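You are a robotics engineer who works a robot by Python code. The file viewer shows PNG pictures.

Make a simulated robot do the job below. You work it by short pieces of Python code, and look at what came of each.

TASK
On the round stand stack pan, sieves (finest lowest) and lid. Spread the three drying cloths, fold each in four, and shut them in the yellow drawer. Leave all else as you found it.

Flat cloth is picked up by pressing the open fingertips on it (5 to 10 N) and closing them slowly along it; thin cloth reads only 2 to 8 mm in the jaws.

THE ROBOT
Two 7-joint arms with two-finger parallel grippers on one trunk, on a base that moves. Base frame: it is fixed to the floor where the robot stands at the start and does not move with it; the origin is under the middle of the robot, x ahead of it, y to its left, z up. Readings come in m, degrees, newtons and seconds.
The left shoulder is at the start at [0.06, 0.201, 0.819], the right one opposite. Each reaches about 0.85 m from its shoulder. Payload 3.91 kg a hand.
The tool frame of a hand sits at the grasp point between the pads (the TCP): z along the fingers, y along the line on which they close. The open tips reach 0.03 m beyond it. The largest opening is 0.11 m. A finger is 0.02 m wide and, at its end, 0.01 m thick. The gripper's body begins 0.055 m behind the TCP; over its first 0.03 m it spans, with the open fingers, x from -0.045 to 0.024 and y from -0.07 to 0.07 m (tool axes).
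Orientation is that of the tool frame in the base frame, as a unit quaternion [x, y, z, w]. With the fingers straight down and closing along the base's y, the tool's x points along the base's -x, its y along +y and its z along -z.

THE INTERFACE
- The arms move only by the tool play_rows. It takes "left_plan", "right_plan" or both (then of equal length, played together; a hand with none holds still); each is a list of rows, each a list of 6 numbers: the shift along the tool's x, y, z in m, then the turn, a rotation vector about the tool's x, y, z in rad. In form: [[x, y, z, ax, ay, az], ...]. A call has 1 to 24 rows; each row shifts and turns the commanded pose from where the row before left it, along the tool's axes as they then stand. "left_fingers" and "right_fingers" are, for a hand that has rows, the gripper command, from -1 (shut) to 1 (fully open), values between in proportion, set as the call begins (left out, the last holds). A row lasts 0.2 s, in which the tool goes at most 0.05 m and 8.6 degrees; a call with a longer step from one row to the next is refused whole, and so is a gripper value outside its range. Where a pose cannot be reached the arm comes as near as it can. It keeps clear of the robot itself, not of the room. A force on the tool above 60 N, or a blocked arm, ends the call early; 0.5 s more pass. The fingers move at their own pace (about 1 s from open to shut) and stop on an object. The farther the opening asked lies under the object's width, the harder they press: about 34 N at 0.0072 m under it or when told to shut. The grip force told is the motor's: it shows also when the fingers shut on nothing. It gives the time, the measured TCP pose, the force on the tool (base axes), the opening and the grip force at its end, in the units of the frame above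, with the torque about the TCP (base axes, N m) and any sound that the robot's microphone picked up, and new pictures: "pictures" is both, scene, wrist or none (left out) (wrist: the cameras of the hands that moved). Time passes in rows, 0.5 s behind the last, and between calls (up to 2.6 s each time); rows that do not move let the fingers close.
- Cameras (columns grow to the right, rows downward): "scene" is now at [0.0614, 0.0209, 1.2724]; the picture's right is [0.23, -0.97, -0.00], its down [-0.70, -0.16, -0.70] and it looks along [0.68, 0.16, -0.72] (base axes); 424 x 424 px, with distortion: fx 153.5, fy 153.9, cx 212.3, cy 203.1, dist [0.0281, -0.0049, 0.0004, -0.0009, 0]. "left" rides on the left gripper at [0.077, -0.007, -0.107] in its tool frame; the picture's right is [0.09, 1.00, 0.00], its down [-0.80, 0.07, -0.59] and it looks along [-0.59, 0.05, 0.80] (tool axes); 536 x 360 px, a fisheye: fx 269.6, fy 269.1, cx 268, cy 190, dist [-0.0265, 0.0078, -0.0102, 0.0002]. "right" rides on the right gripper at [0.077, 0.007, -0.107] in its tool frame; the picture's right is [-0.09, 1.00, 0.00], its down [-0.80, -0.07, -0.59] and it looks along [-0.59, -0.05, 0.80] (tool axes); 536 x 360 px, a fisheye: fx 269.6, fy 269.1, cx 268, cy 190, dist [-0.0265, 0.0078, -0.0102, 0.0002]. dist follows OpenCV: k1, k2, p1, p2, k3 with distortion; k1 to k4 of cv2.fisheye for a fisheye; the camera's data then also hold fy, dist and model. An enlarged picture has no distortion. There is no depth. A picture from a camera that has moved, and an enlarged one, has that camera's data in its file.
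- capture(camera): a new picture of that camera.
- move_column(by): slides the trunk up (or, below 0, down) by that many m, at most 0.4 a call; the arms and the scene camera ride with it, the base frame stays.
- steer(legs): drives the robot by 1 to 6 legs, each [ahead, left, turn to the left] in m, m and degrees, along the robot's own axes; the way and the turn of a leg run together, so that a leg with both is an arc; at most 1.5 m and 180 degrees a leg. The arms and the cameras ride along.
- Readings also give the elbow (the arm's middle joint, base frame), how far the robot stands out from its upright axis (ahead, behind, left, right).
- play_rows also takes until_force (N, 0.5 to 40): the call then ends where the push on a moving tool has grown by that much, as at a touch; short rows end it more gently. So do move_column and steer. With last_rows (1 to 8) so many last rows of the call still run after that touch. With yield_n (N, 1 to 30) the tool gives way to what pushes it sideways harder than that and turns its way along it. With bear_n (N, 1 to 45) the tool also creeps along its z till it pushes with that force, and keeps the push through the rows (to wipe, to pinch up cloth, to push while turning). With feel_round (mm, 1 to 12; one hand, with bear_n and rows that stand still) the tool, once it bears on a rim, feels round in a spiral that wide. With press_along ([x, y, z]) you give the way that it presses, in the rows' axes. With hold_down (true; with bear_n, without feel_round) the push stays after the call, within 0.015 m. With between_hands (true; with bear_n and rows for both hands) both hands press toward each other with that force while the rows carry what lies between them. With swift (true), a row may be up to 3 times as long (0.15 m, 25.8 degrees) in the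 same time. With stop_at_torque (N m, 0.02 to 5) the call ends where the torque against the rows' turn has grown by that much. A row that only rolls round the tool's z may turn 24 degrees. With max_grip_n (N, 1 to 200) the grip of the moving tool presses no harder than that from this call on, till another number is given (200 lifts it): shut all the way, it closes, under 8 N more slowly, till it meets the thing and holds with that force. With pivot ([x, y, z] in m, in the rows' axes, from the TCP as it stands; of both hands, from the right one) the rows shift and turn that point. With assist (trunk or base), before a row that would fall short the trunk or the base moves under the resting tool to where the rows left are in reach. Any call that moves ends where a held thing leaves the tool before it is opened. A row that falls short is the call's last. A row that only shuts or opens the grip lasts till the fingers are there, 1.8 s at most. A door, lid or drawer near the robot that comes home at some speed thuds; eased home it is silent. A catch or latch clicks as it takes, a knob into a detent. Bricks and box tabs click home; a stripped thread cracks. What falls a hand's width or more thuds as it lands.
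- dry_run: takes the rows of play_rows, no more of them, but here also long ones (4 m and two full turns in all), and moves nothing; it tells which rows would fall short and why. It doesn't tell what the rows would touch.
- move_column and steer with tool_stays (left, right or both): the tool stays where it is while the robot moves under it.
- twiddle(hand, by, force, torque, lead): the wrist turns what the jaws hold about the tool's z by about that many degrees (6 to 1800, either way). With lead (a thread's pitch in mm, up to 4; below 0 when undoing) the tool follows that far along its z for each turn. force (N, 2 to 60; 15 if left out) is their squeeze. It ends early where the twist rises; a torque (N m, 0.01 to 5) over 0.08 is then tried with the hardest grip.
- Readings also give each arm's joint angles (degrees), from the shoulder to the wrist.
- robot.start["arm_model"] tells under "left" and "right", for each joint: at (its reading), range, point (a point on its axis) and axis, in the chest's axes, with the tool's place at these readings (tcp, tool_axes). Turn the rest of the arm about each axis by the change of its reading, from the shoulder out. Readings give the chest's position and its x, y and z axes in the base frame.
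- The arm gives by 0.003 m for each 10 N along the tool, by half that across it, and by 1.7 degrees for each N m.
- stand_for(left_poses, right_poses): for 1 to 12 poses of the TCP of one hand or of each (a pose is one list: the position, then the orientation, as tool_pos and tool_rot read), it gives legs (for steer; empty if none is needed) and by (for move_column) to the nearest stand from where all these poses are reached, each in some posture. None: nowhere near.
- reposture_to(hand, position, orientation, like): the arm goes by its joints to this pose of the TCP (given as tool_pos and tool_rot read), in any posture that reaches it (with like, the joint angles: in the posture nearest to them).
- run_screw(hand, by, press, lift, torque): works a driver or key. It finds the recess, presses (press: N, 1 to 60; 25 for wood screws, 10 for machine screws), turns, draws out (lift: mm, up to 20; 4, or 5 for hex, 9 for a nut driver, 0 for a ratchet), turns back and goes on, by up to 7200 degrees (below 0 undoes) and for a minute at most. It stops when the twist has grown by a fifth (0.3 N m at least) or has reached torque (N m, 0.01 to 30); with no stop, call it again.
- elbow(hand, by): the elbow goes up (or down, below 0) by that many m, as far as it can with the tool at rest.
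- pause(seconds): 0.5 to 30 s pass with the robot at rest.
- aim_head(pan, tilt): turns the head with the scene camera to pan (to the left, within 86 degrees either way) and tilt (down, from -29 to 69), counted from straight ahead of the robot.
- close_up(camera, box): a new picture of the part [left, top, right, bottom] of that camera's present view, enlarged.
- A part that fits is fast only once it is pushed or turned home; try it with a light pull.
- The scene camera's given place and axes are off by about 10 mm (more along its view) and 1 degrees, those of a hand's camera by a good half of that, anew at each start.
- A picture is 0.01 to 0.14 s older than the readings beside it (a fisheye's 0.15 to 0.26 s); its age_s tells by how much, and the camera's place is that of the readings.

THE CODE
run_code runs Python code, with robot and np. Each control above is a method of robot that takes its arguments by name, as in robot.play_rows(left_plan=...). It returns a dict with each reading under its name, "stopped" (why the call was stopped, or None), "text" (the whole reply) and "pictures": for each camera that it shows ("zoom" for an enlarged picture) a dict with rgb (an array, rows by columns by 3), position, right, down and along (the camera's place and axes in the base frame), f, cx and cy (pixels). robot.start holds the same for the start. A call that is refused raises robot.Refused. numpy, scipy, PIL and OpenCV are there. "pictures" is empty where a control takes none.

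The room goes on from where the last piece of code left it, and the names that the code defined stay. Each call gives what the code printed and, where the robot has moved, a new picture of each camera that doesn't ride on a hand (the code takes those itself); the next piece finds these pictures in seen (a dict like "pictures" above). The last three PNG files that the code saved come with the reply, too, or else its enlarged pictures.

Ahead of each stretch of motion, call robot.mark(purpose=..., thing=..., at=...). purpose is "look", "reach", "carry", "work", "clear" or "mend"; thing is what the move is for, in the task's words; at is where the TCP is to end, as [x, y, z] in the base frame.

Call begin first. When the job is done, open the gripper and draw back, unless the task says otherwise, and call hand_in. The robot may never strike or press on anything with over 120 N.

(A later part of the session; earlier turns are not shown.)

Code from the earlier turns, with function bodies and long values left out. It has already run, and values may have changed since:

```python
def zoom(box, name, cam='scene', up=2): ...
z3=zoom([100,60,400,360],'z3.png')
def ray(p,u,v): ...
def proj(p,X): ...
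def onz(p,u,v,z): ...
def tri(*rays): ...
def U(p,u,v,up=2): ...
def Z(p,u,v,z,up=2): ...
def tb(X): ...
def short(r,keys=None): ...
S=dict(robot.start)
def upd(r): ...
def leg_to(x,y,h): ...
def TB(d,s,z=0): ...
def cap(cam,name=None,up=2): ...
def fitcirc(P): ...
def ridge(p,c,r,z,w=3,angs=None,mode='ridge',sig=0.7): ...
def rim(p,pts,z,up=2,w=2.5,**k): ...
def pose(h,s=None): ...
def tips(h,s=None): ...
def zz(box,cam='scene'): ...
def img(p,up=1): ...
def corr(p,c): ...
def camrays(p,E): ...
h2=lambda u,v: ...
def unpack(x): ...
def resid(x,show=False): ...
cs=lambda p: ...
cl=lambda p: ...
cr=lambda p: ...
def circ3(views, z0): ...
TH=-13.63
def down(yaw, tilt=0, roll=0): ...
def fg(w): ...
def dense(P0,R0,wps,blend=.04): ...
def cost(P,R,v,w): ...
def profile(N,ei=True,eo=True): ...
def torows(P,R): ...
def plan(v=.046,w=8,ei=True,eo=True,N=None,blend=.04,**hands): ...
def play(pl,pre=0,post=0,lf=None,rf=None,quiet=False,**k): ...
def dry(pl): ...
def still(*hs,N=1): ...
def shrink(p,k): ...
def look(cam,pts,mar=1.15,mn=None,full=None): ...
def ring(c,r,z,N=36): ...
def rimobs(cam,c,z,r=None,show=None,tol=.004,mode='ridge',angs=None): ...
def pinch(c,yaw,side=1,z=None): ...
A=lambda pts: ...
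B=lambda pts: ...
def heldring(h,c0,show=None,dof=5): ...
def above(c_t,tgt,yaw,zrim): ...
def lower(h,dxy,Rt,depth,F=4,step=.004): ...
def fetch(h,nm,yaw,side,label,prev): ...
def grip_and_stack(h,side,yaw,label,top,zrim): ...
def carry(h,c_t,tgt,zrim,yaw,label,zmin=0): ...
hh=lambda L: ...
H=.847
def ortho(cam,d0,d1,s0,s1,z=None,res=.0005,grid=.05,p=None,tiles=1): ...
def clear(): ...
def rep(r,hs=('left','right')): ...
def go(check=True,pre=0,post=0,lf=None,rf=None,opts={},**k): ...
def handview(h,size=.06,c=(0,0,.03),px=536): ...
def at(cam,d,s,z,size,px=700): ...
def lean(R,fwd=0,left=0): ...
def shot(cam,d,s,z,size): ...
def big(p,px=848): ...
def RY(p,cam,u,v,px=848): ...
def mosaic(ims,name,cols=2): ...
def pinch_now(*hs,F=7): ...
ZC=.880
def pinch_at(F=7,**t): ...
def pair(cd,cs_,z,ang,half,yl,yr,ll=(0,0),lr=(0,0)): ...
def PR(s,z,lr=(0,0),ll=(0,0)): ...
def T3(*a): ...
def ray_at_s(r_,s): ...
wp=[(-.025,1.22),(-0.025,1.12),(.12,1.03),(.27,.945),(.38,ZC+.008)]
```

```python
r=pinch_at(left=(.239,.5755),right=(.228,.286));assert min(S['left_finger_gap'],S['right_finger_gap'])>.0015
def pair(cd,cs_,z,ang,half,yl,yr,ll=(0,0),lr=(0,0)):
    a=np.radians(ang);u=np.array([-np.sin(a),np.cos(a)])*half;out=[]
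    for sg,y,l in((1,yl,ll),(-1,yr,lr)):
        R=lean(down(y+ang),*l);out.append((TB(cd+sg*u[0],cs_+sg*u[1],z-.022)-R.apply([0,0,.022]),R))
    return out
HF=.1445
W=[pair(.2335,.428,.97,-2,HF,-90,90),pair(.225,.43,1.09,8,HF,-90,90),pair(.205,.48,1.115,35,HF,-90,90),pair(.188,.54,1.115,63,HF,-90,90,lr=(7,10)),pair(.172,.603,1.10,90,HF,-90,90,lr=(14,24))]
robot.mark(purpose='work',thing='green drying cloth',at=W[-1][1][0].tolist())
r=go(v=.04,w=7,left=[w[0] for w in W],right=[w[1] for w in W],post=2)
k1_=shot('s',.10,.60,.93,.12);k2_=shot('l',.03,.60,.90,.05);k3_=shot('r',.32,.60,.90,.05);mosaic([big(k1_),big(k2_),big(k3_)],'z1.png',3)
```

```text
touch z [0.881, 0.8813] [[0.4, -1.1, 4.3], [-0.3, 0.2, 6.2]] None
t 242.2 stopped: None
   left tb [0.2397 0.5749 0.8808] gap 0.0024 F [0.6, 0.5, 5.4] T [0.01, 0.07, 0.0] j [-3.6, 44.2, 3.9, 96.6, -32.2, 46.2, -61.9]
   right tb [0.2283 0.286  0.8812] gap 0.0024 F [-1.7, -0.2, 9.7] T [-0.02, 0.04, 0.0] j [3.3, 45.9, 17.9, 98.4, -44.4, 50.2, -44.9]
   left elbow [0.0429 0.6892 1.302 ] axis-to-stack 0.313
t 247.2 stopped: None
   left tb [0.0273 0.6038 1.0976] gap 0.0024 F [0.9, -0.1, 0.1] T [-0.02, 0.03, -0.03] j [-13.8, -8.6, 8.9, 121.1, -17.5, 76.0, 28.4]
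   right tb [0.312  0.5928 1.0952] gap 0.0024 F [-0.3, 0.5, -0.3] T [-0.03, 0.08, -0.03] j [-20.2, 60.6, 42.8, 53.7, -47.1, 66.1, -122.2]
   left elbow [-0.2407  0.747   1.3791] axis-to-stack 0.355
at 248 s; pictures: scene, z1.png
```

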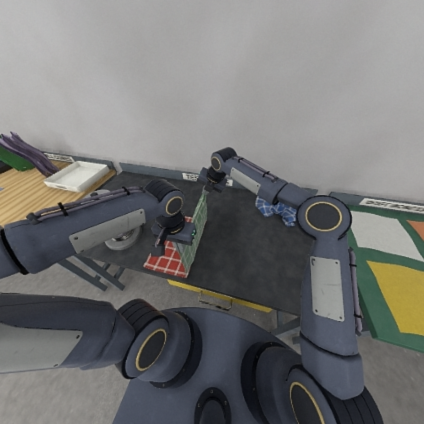

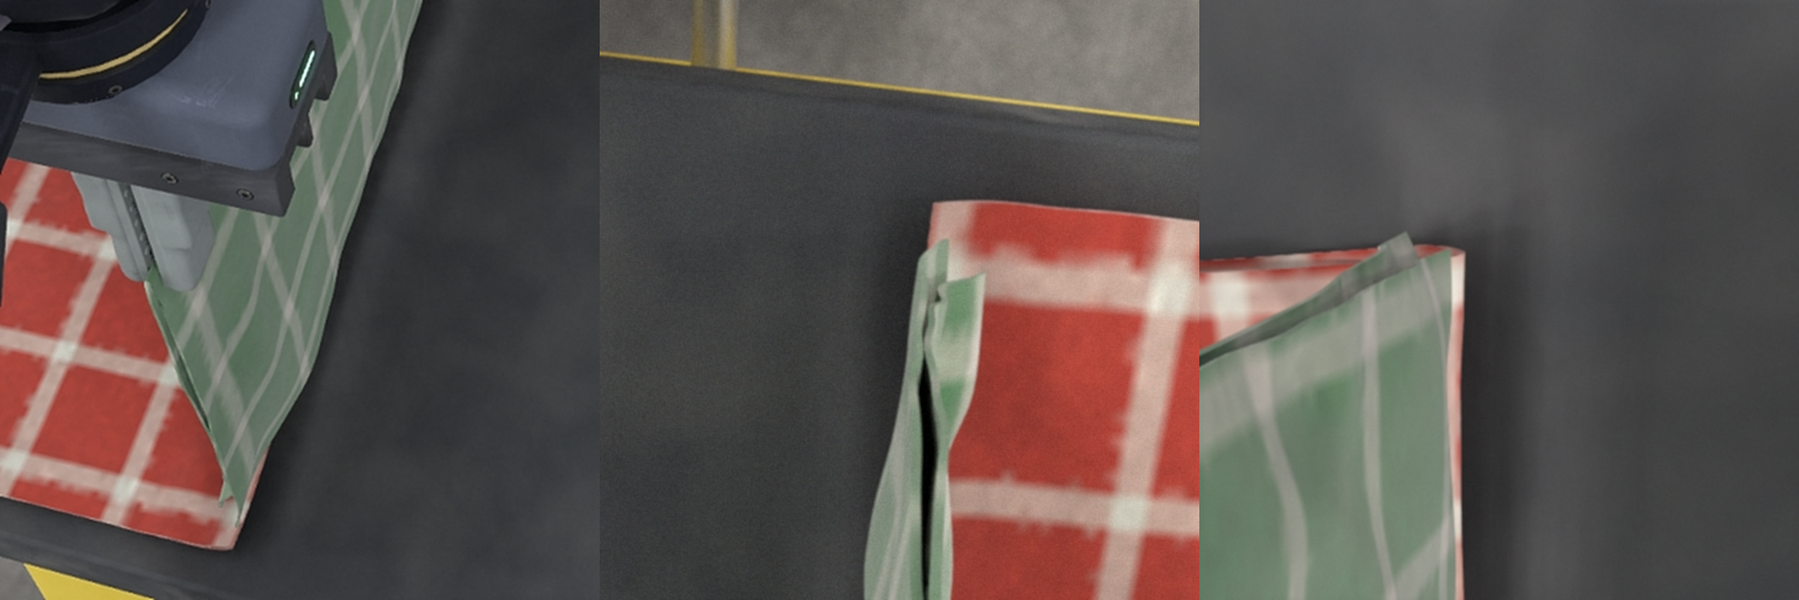

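```python
def PR(s,z,lr=(0,0),ll=(0,0)): return pair(.172,s,z,90,HF,-90,90,ll,lr)
W=[PR(.588,1.078,(13,22)),PR(.56,1.047,(10,19)),PR(.458,.985,(4,10)),PR(.36,.888)]
robot.mark(purpose='work',thing='green drying cloth',at=W[-1][1][0].tolist())
r=go(v=.022,w=6,blend=.03,left=[w[0] for w in W],right=[w[1] for w in W])
mosaic([ortho('s',-.03,.40,.28,.68,tiles=2,res=.0006),ortho('l',-.03,.40,.28,.68,tiles=2,res=.0006),ortho('r',-.03,.40,.28,.68,tiles=2,res=.0006)],'z1.png',3)
```

```text
t 252.7 stopped: None
   left tb [0.0271 0.3604 0.8879] gap 0.0024 F [0.1, -0.1, 1.3] T [-0.03, 0.02, -0.02] j [-40.4, 47.2, 10.5, 116.9, -35.4, 37.8, 80.7]
   right tb [0.3165 0.3613 0.8873] gap 0.0024 F [0.0, 0.3, -0.2] T [0.01, 0.0, -0.01] j [2.0, 63.6, 33.3, 71.6, -54.0, 68.4, -134.6]
   left elbow [-0.0042  0.5481  1.341 ] axis-to-stack 0.43
at 253 s; pictures: scene, z1.png
```

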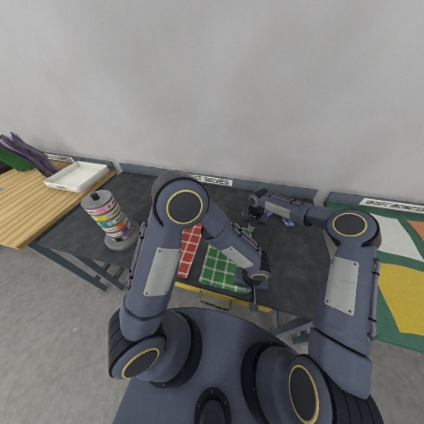

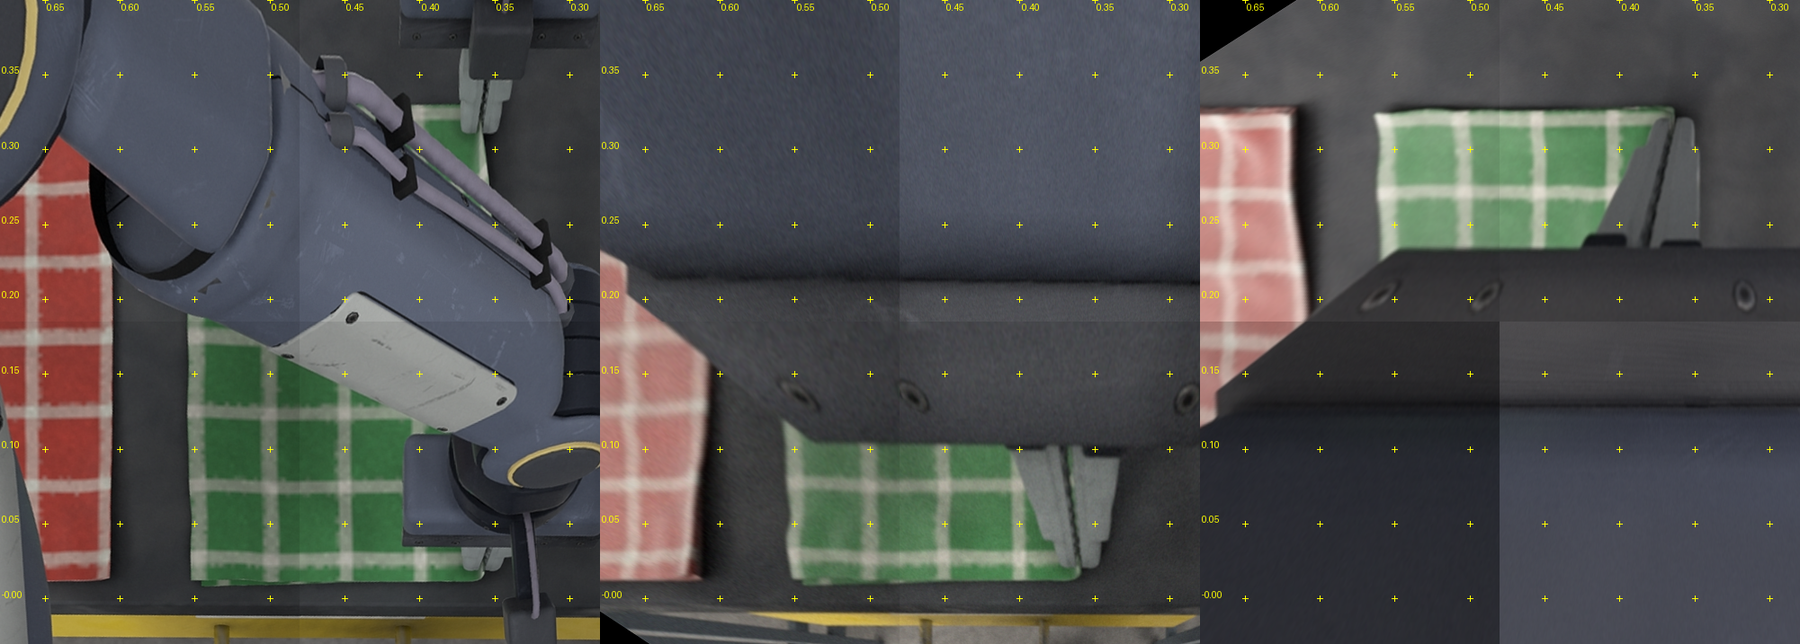

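```python
print('legs',[tb(Z(cs(z3),*q,0.0)) for q in [(484,640),(500,650),(543,668),(560,682)]])
robot.mark(purpose='clear',thing='green drying cloth',at=TB(.36,.25,1.03).tolist())
r=go(v=.04,w=8,blend=.03,pre=2,lf=.044,rf=.044,left=[(TB(.027,.355,.95),down(0)),(TB(.33,.54,1.03),down(-45))],right=[(TB(.317,.353,.95),down(178)),(TB(.36,.25,1.03),down(45))])
ortho('s',-.03,.40,.28,.88,tiles=2,res=.0006).save('z2.png')
g1=shot('s',.5,.22,.86,.15);g2=shot('l',.5,.22,.86,.14);g3=shot('r',.5,.22,.86,.14)
mosaic([big(g1),big(g2),big(g3),ortho('s',.35,.70,.05,.4,tiles=2,res=.00041)],'z1.png')
```

```text
legs [array([0.0347, 0.0542, 0.    ]), array([0.0295, 0.0113, 0.    ]), array([ 0.0374, -0.0949,  0.    ]), array([ 0.0243, -0.1373, -0.    ])]
t 258.9 stopped: None
   left tb [0.3291 0.5397 1.0319] gap 0.0443 F [0.2, 0.0, 0.2] T [-0.01, 0.05, 0.01] j [-3.7, 46.8, 20.7, 64.2, -34.4, 80.0, -16.8]
   right tb [0.3605 0.2501 1.03  ] gap 0.0446 F [0.2, -0.1, 0.3] T [0.02, 0.03, 0.0] j [-3.1, 49.5, 13.3, 54.8, -29.6, 82.2, -27.5]
   left elbow [0.0533 0.6845 1.291 ] axis-to-stack 0.32
at 259 s; pictures: scene, z2.png, z1.png
```

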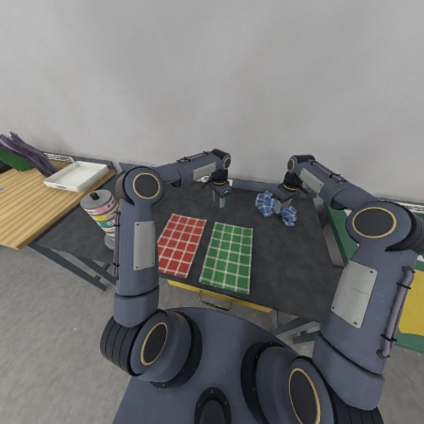

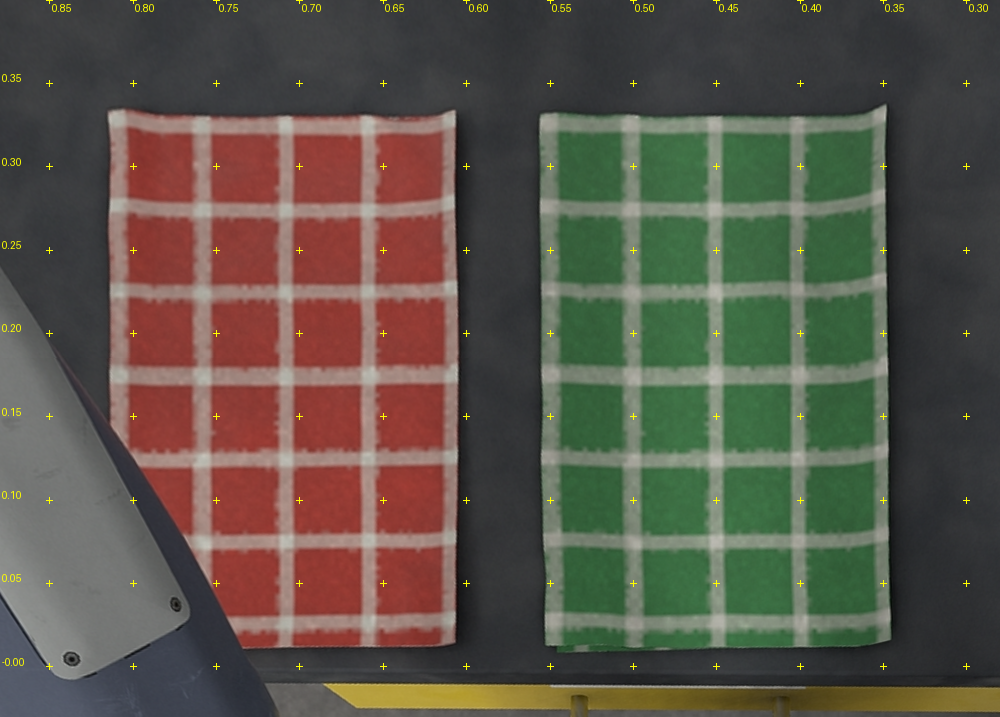

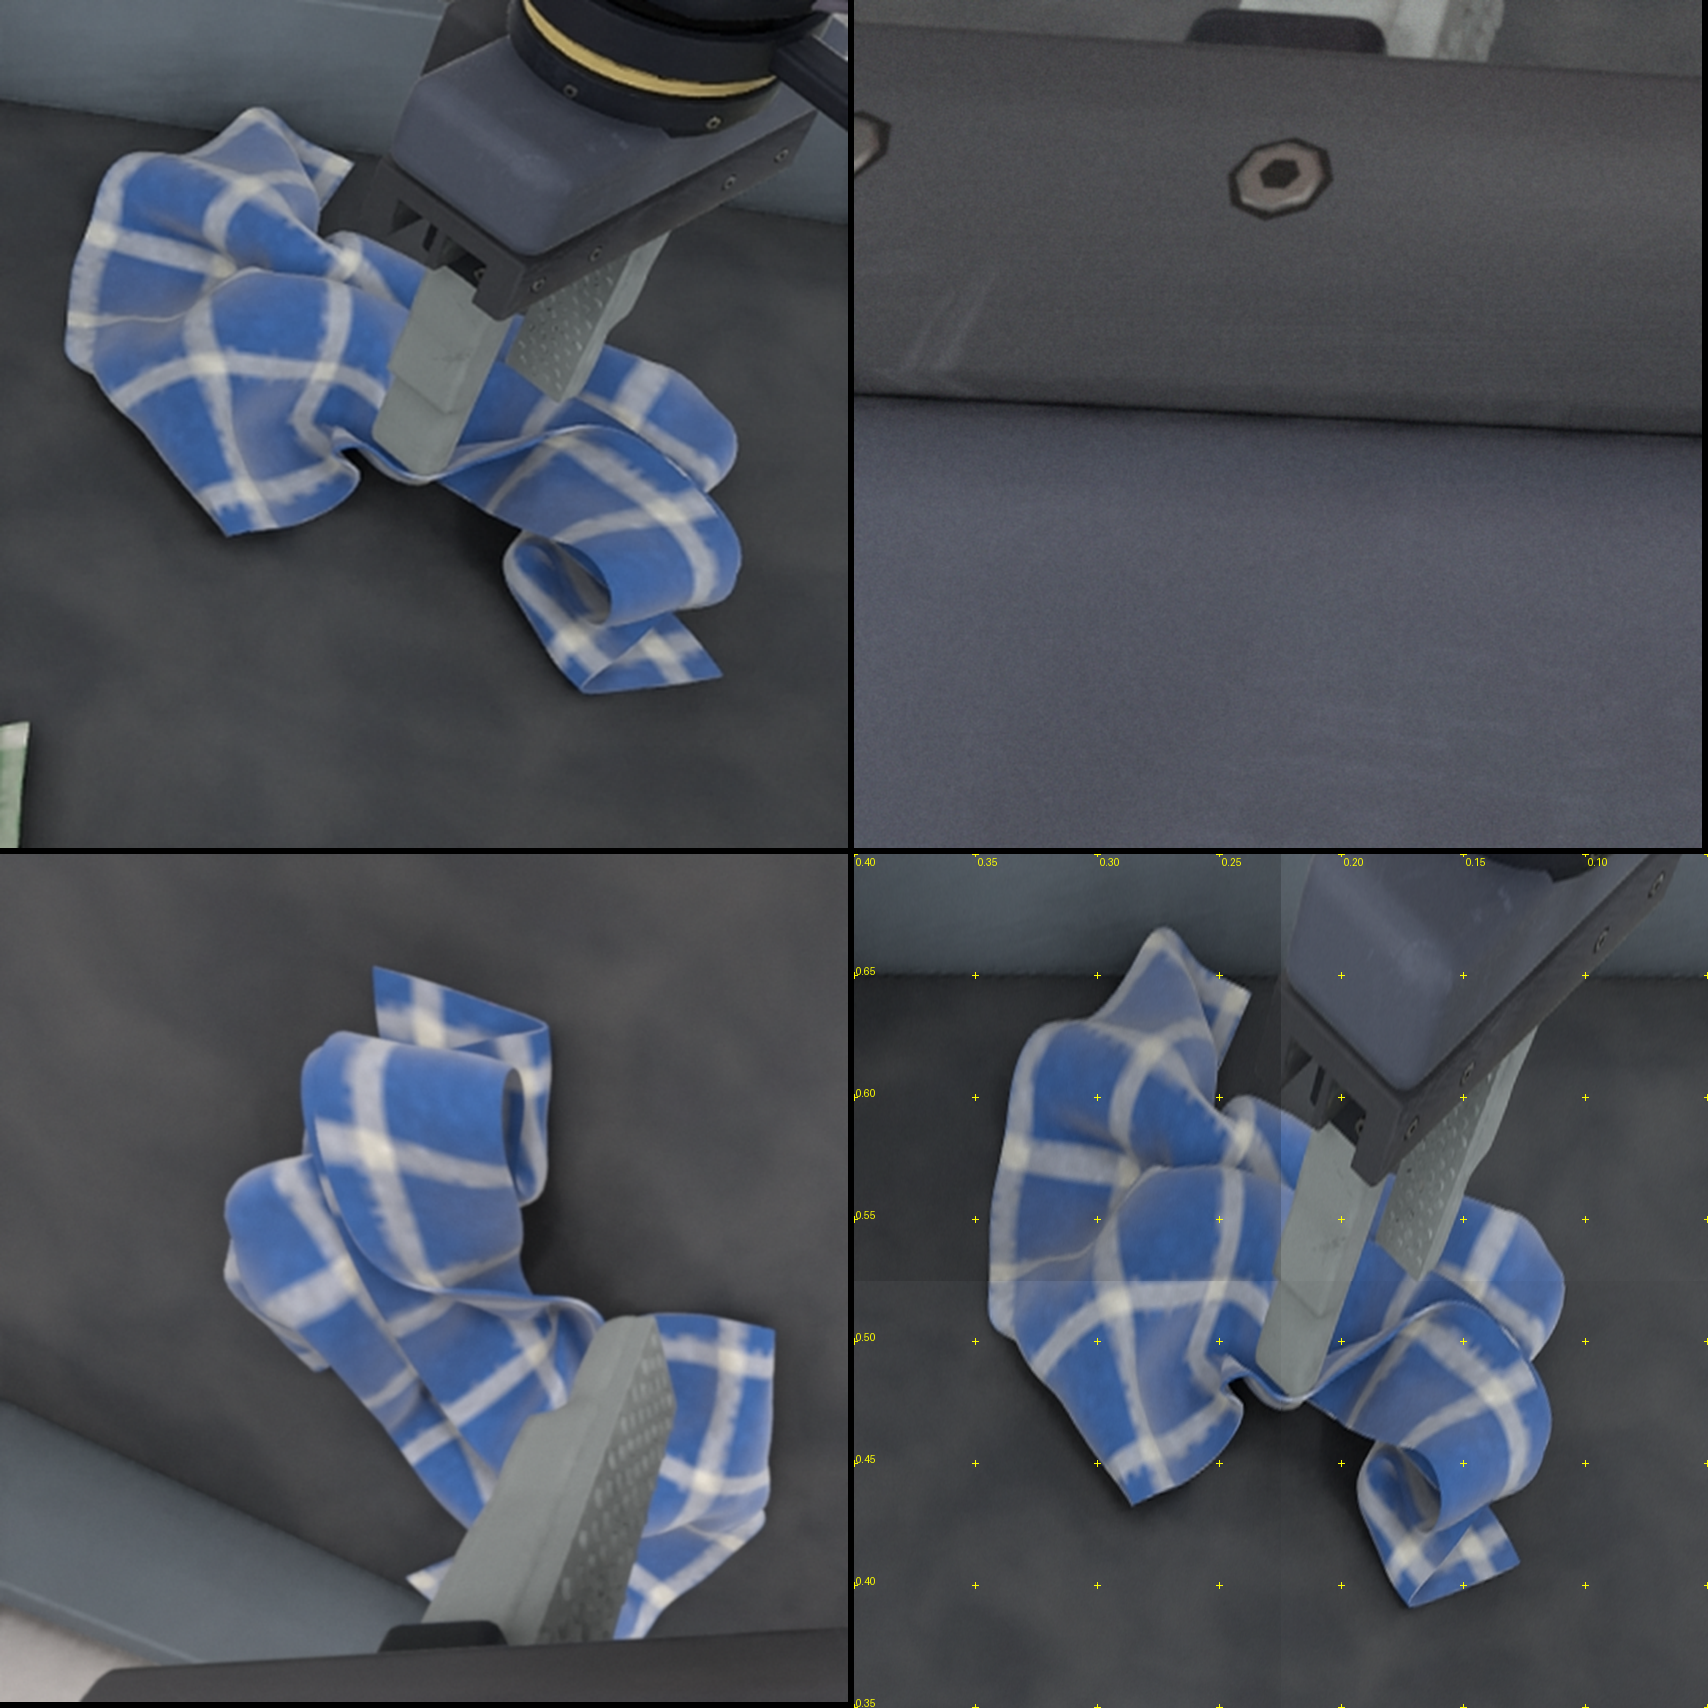

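```python
mosaic([at('r',.42,.15,.853,.045,800),at('s',.42,.15,.853,.045,800),ortho('r',.37,.49,.09,.21,res=.00015,grid=.02,z=H+.002),ortho('s',.37,.49,.09,.21,res=.00015,grid=.02,z=H+.002)],'z1.png')
```

```text
at 259 s; pictures: z1.png
```

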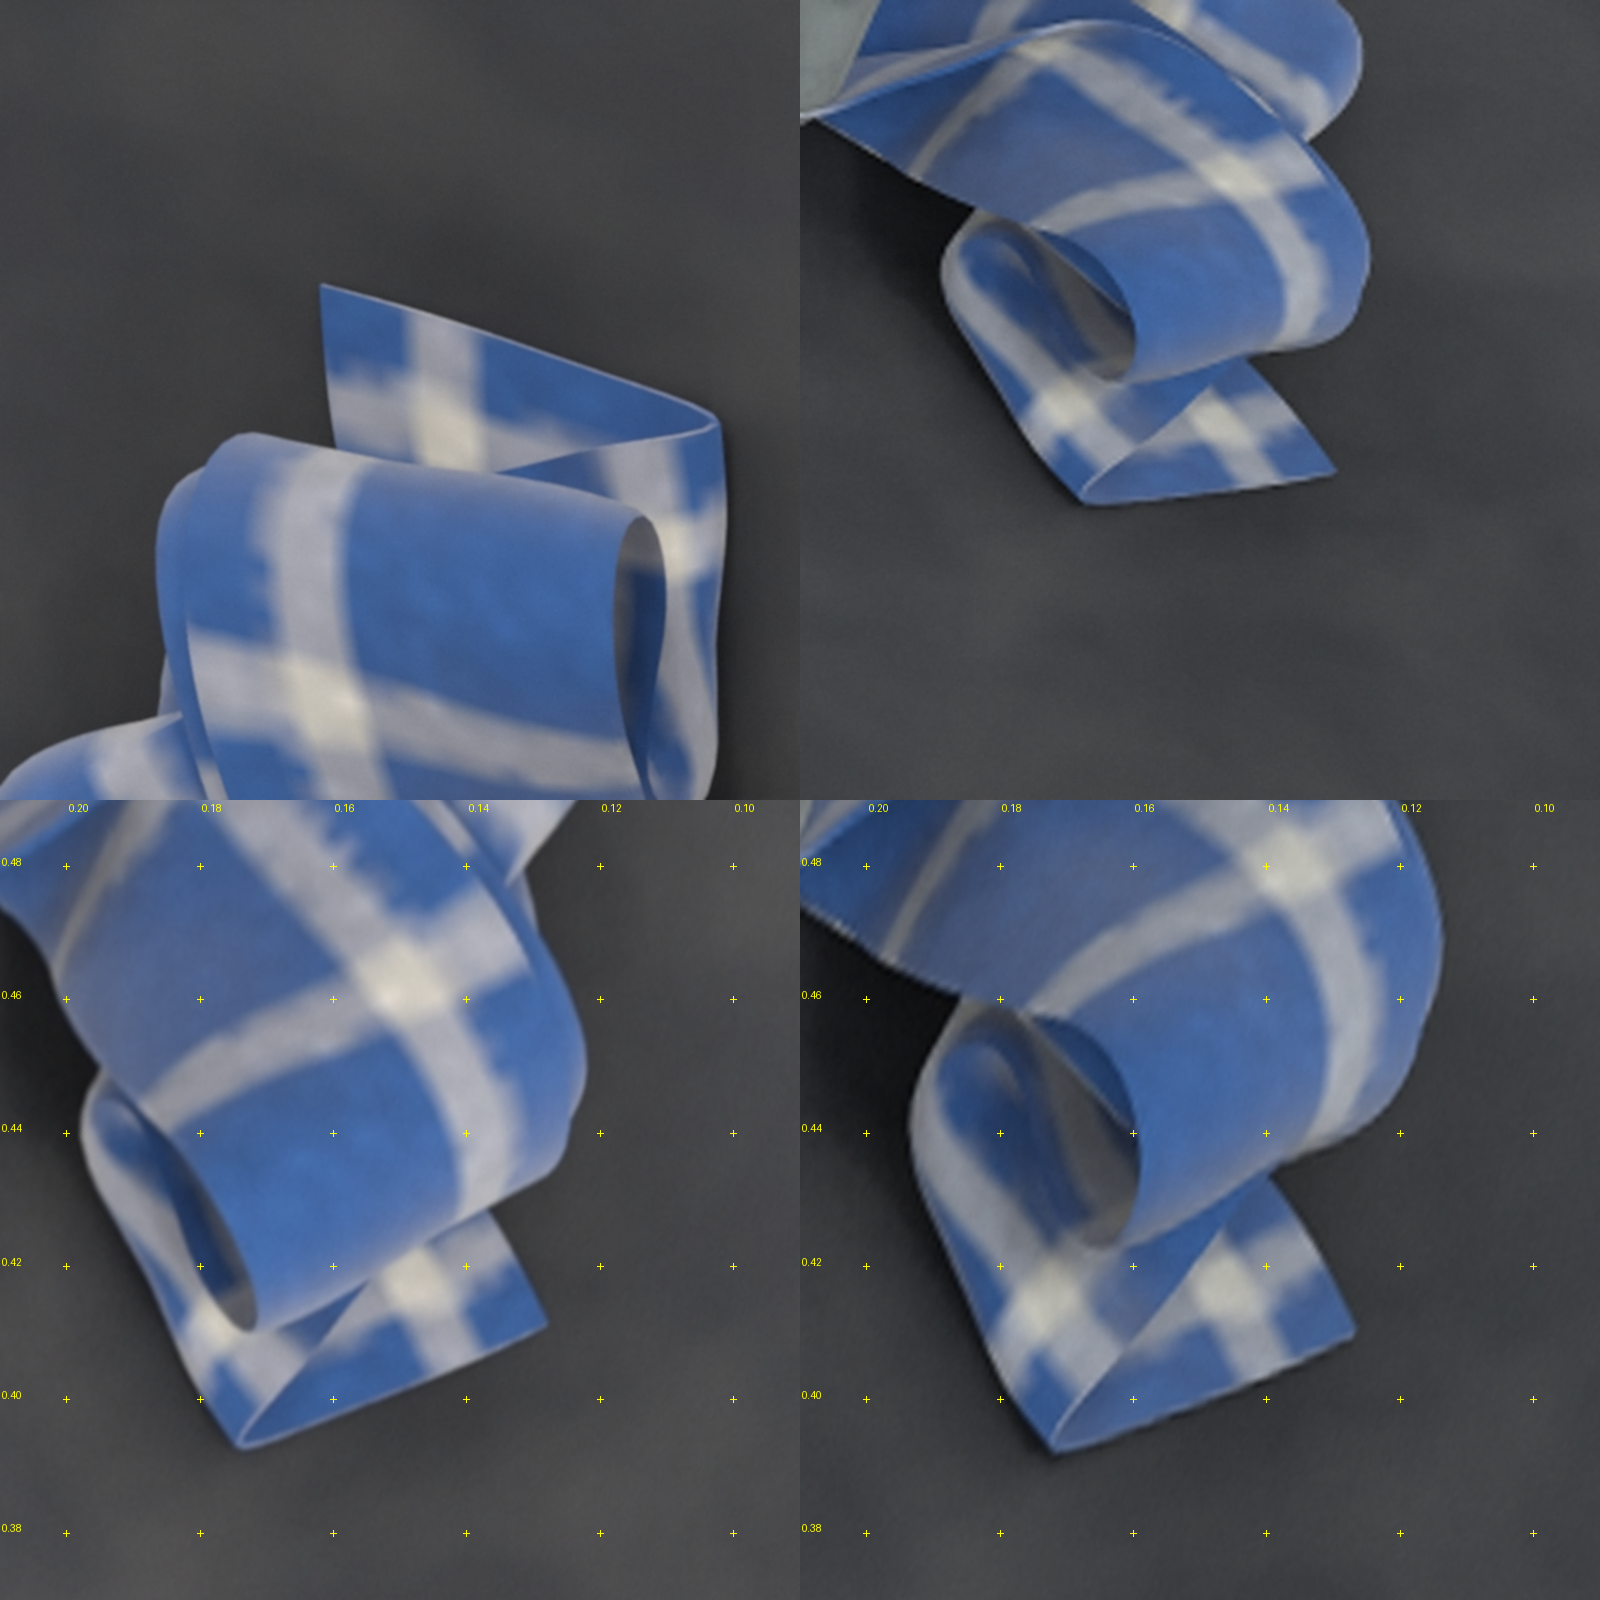

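```python
P=TB(-0.255,0.225);lg=leg_to(P[0],P[1],TH);print(lg)
robot.mark(purpose='reach',thing='blue drying cloth',at=TB(.40,.152,ZC).tolist())
r=upd(robot.steer(legs=[lg]));rep(r,());print(r['robot x, y, heading'],tb(np.r_[r['robot x, y, heading'][:2],0]))
r=go(v=.035,blend=.02,rf=.04,right=[(TB(.396,.145,ZC+.06),down(22.4)),(TB(.399,.1505,ZC+.012),down(22.4))])
mosaic([ortho('r',.36,.48,.09,.21,res=.00015,grid=.02,z=H+.002),ortho('s',.36,.48,.09,.21,res=.00015,grid=.02,z=H+.002)],'z1.png')
```

```text
[0.0007195747996875693, -0.194274733778865, 0.06999999999999851]
t 260.8 stopped: None
[0.3059, -0.0617, -13.5] [-0.254   0.2286  0.    ]
t 262.5 stopped: None
   right tb [0.3992 0.1516 0.8917] gap 0.0405 F [0.2, 0.2, 0.2] T [-0.02, 0.03, 0.01] j [-9.2, 69.7, 7.1, 45.1, -27.8, 71.6, 0.0]
at 263 s; pictures: scene, z1.png
```

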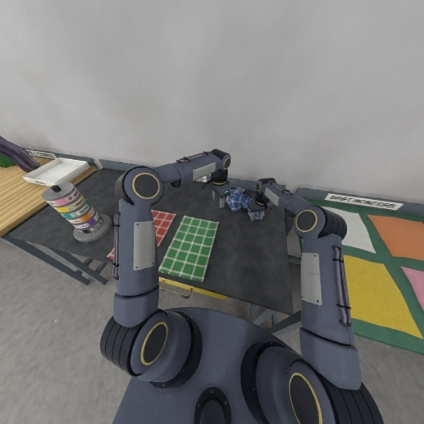

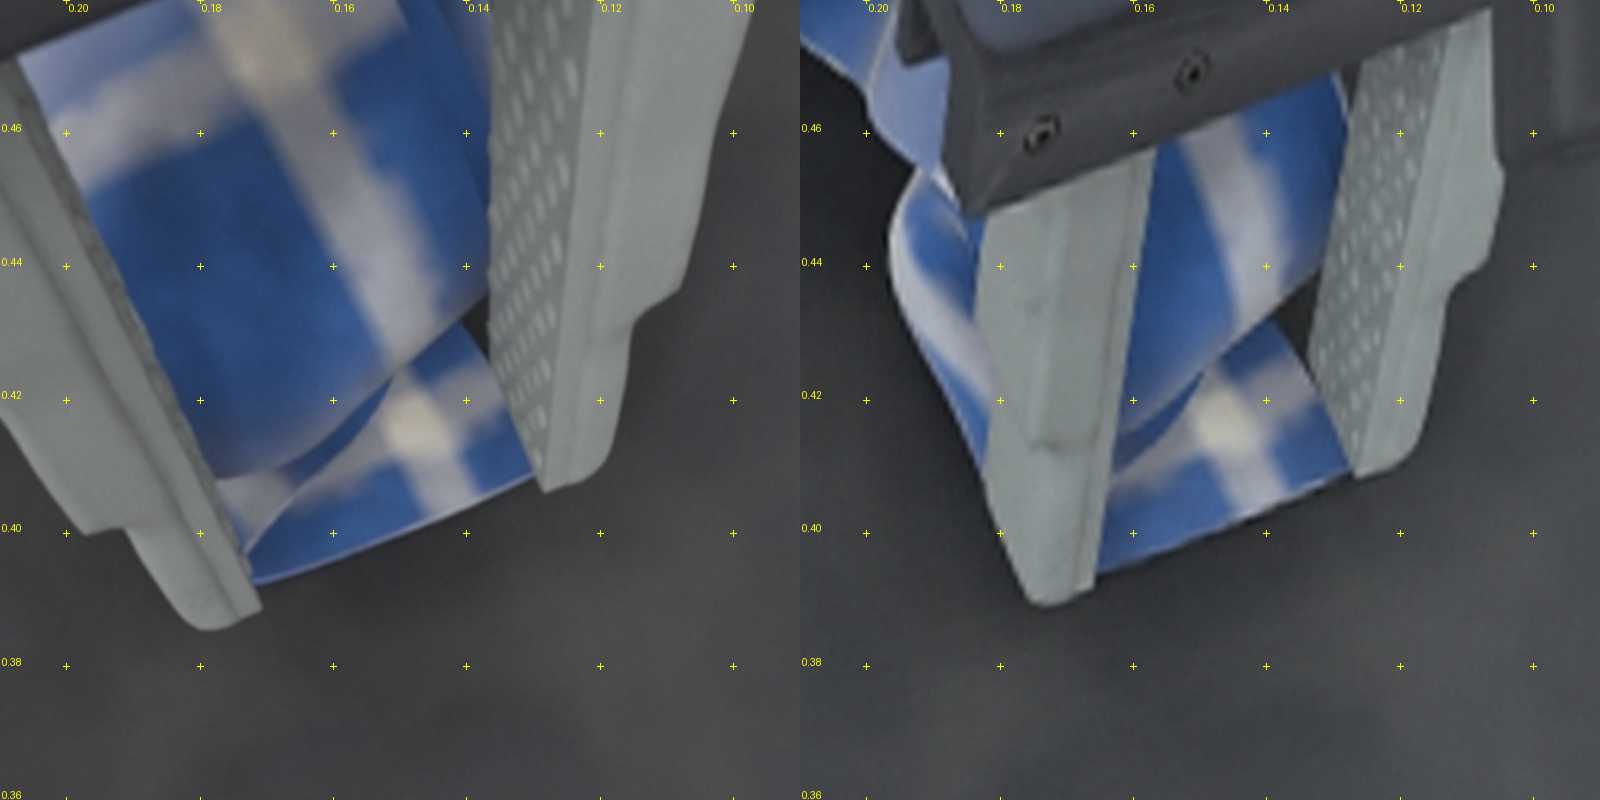

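```python
r=pinch_at(right=(.401,.152));v1=handview('right',.045,px=700);assert S['right_finger_gap']>.0015
mosaic([v1,at('s',.41,.15,.86,.05)],'z2.png')
robot.mark(purpose='work',thing='blue drying cloth',at=TB(.17,.15,1.31).tolist())
r=go(v=.035,right=[(TB(.39,.152,.93),down(22)),(TB(.32,.15,1.10),lean(down(18),8)),(TB(.17,.15,1.315),lean(down(10),22))],left=[(TB(.22,.43,1.04),down(-75,35))],post=3)
```

```text
touch z [0.883] [[-0.1, -0.2, -0.1]] None
t 269.0 stopped: None
   right tb [0.4011 0.1518 0.8817] gap 0.0032 F [0.2, -0.2, 6.9] T [0.02, -0.06, 0.0] j [-9.0, 70.9, 6.8, 44.7, -28.0, 70.6, -0.1]
t 273.4 stopped: None
   right tb [0.1727 0.1503 1.3125] gap 0.003 F [0.0, 0.4, -0.3] T [-0.03, 0.03, -0.01] j [-35.3, 13.7, 9.3, 69.2, -31.3, 94.1, 27.7]
   left tb [0.22   0.43   1.0401] gap 0.0443 F [-0.5, 0.1, 0.6] T [0.03, -0.03, 0.04] j [43.0, 24.8, 45.7, 99.5, -4.6, 54.2, -75.5]
   left elbow [-0.0895  0.6283  1.323 ] axis-to-stack 0.395
at 274 s; pictures: scene, z2.png
```

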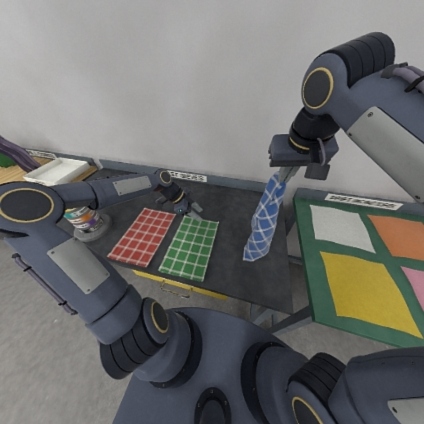

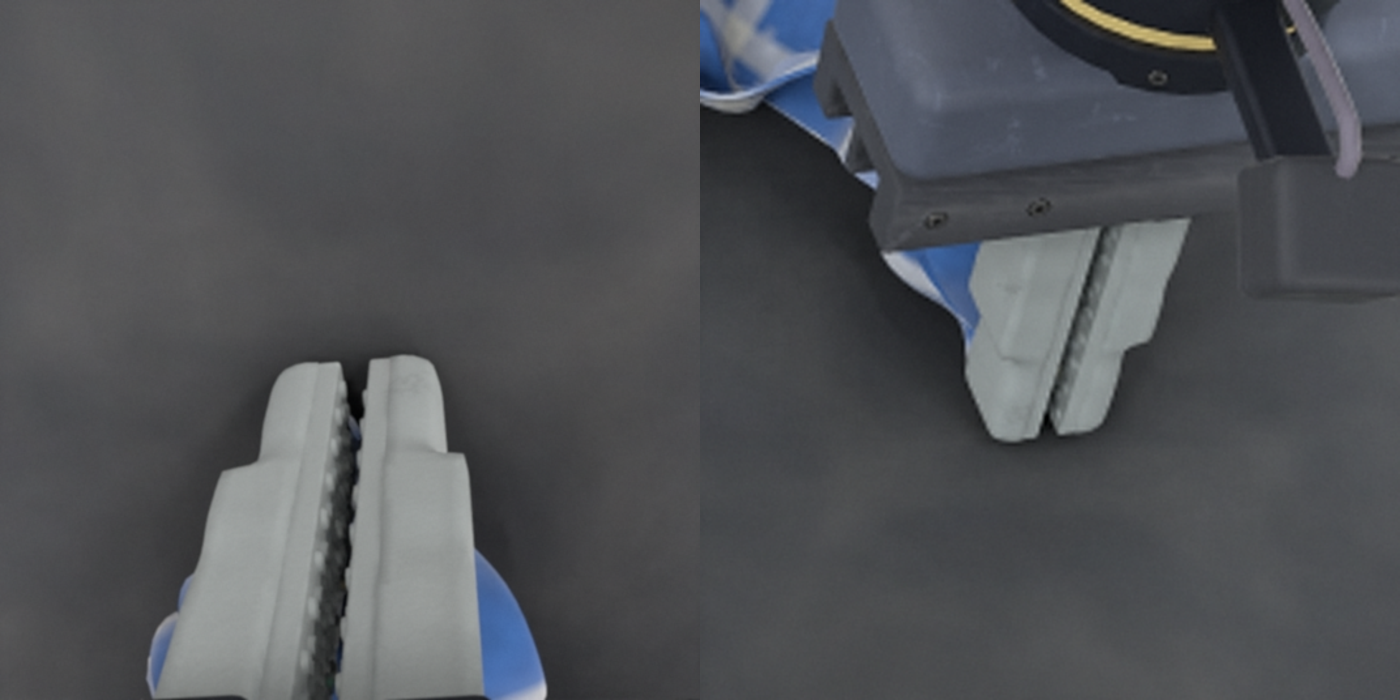

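```python
k1_=shot('s',.18,.15,1.05,.22);k2_=shot('l',.18,.15,.98,.17);k3_=shot('r',.18,.15,1.0,.14);mosaic([big(k1_),big(k2_).rotate(180),big(k3_)],'z1.png')
```

```text
at 275 s; pictures: z1.png
```

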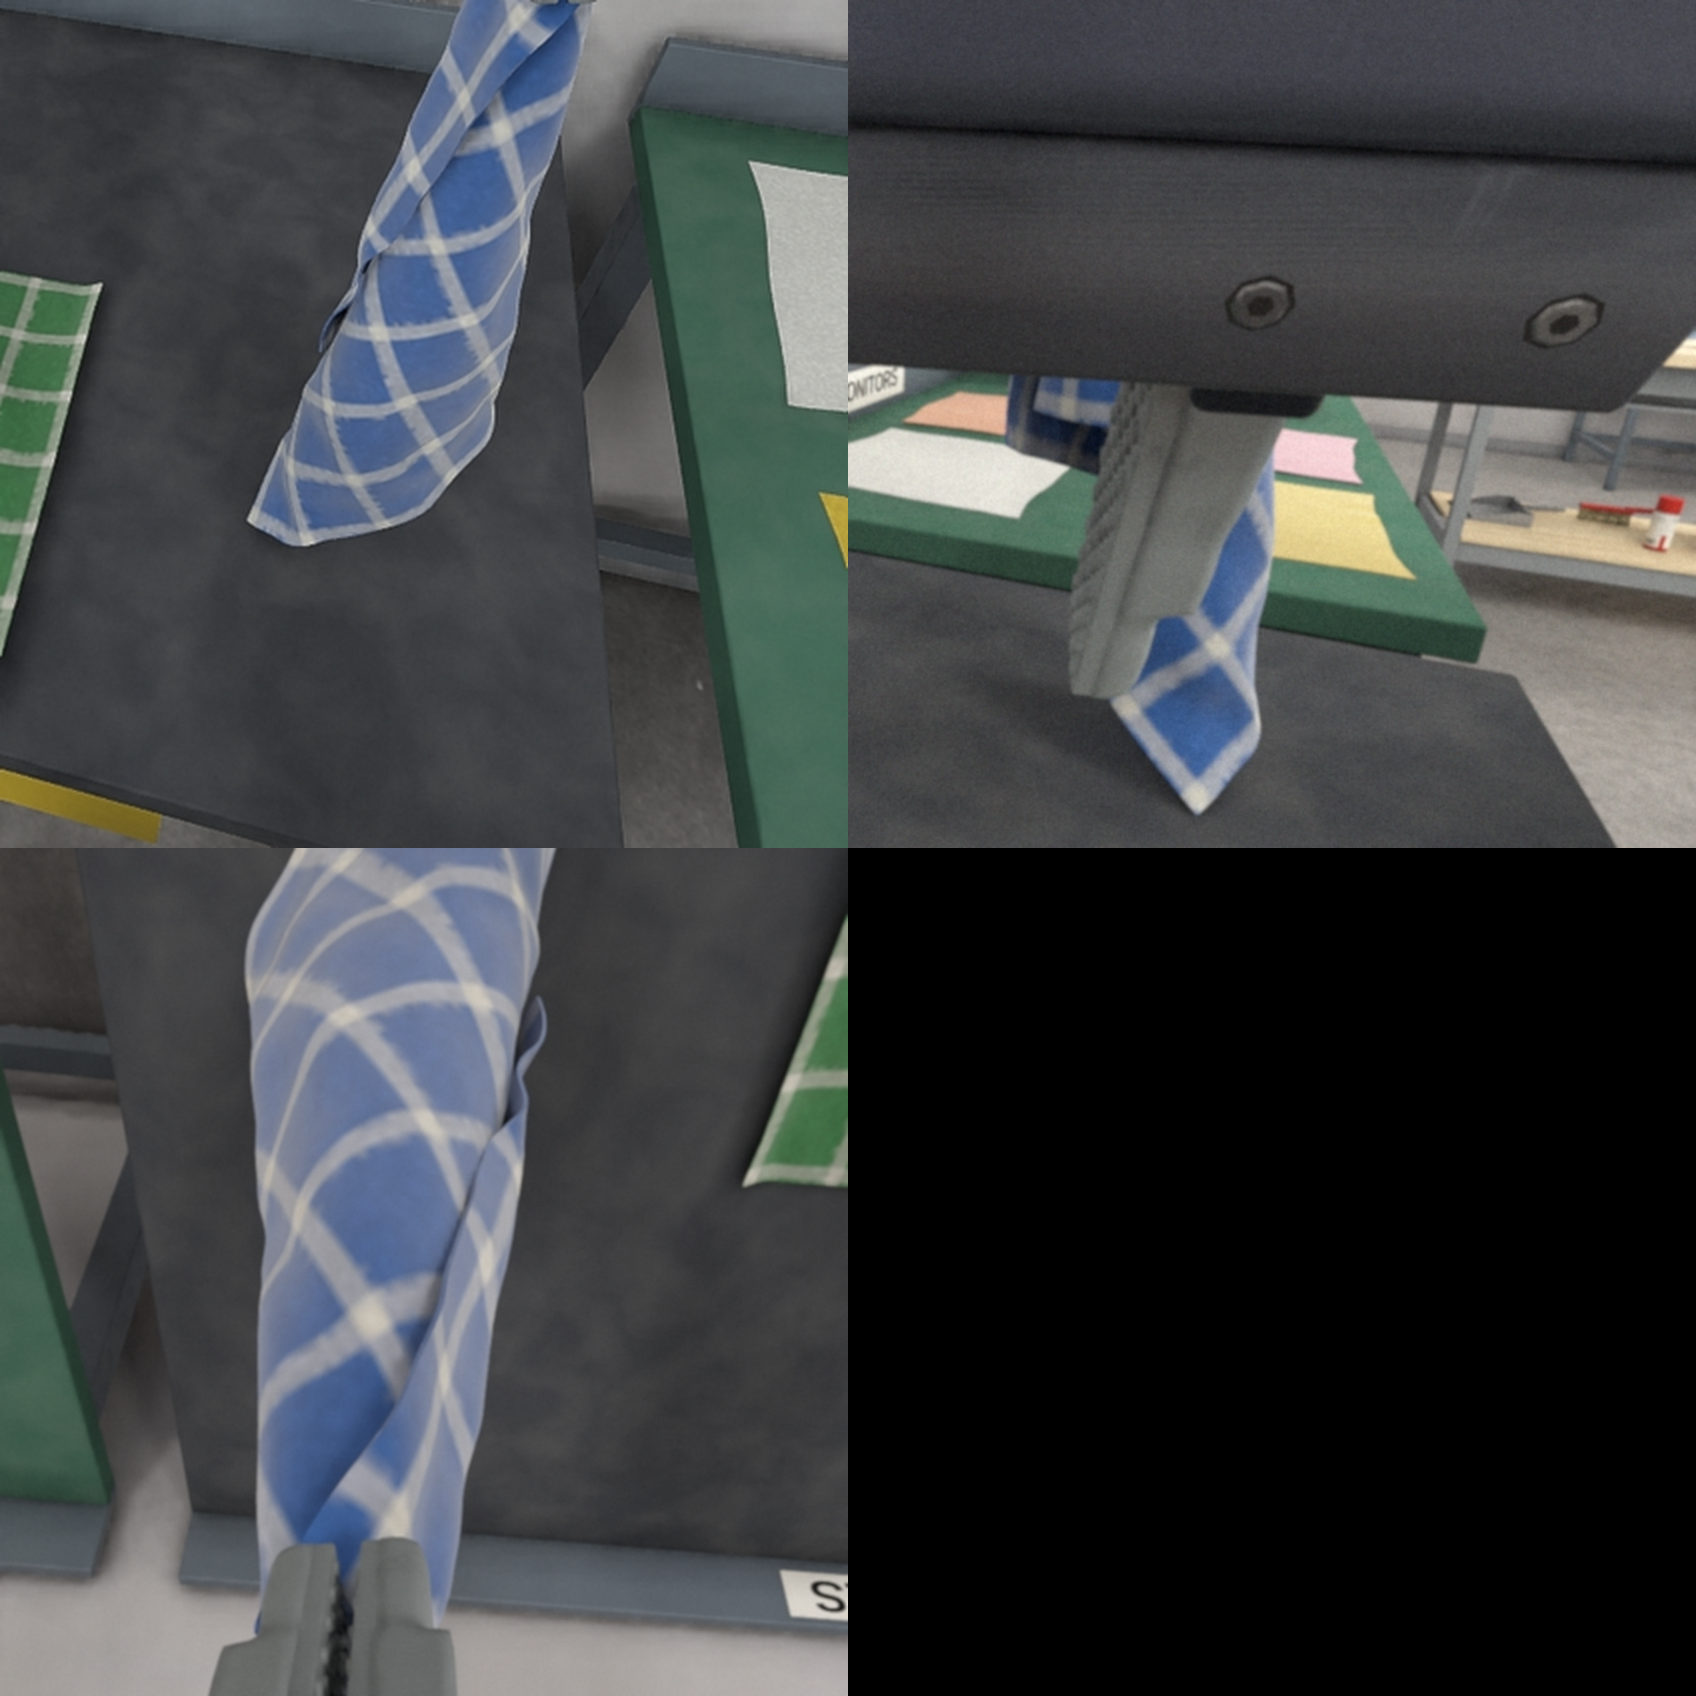

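```python
X,er=tri(RY(k1_,'s',322,350),RY(k3_,'r',540,150));print(tb(X),er)
X2,er=tri(RY(k1_,'s',248,520),RY(k2_,'l',847-(1198-848),847-813));print('C',tb(X2),er)
d_,s_,z_=tb(X)
m1=shot('s',d_,s_,z_+.02,.05);m2=shot('l',d_,s_,z_,.07);m3=shot('r',d_,s_,z_+.02,.04)
mosaic([big(m1,800),big(m2,800),big(m3,800)],'z1.png')
```

```text
[0.1961 0.1972 1.012 ] [0.0008, 0.0008]
C [0.1677 0.2167 0.8523] [0.0002, 0.0002]
at 275 s; pictures: z1.png
```

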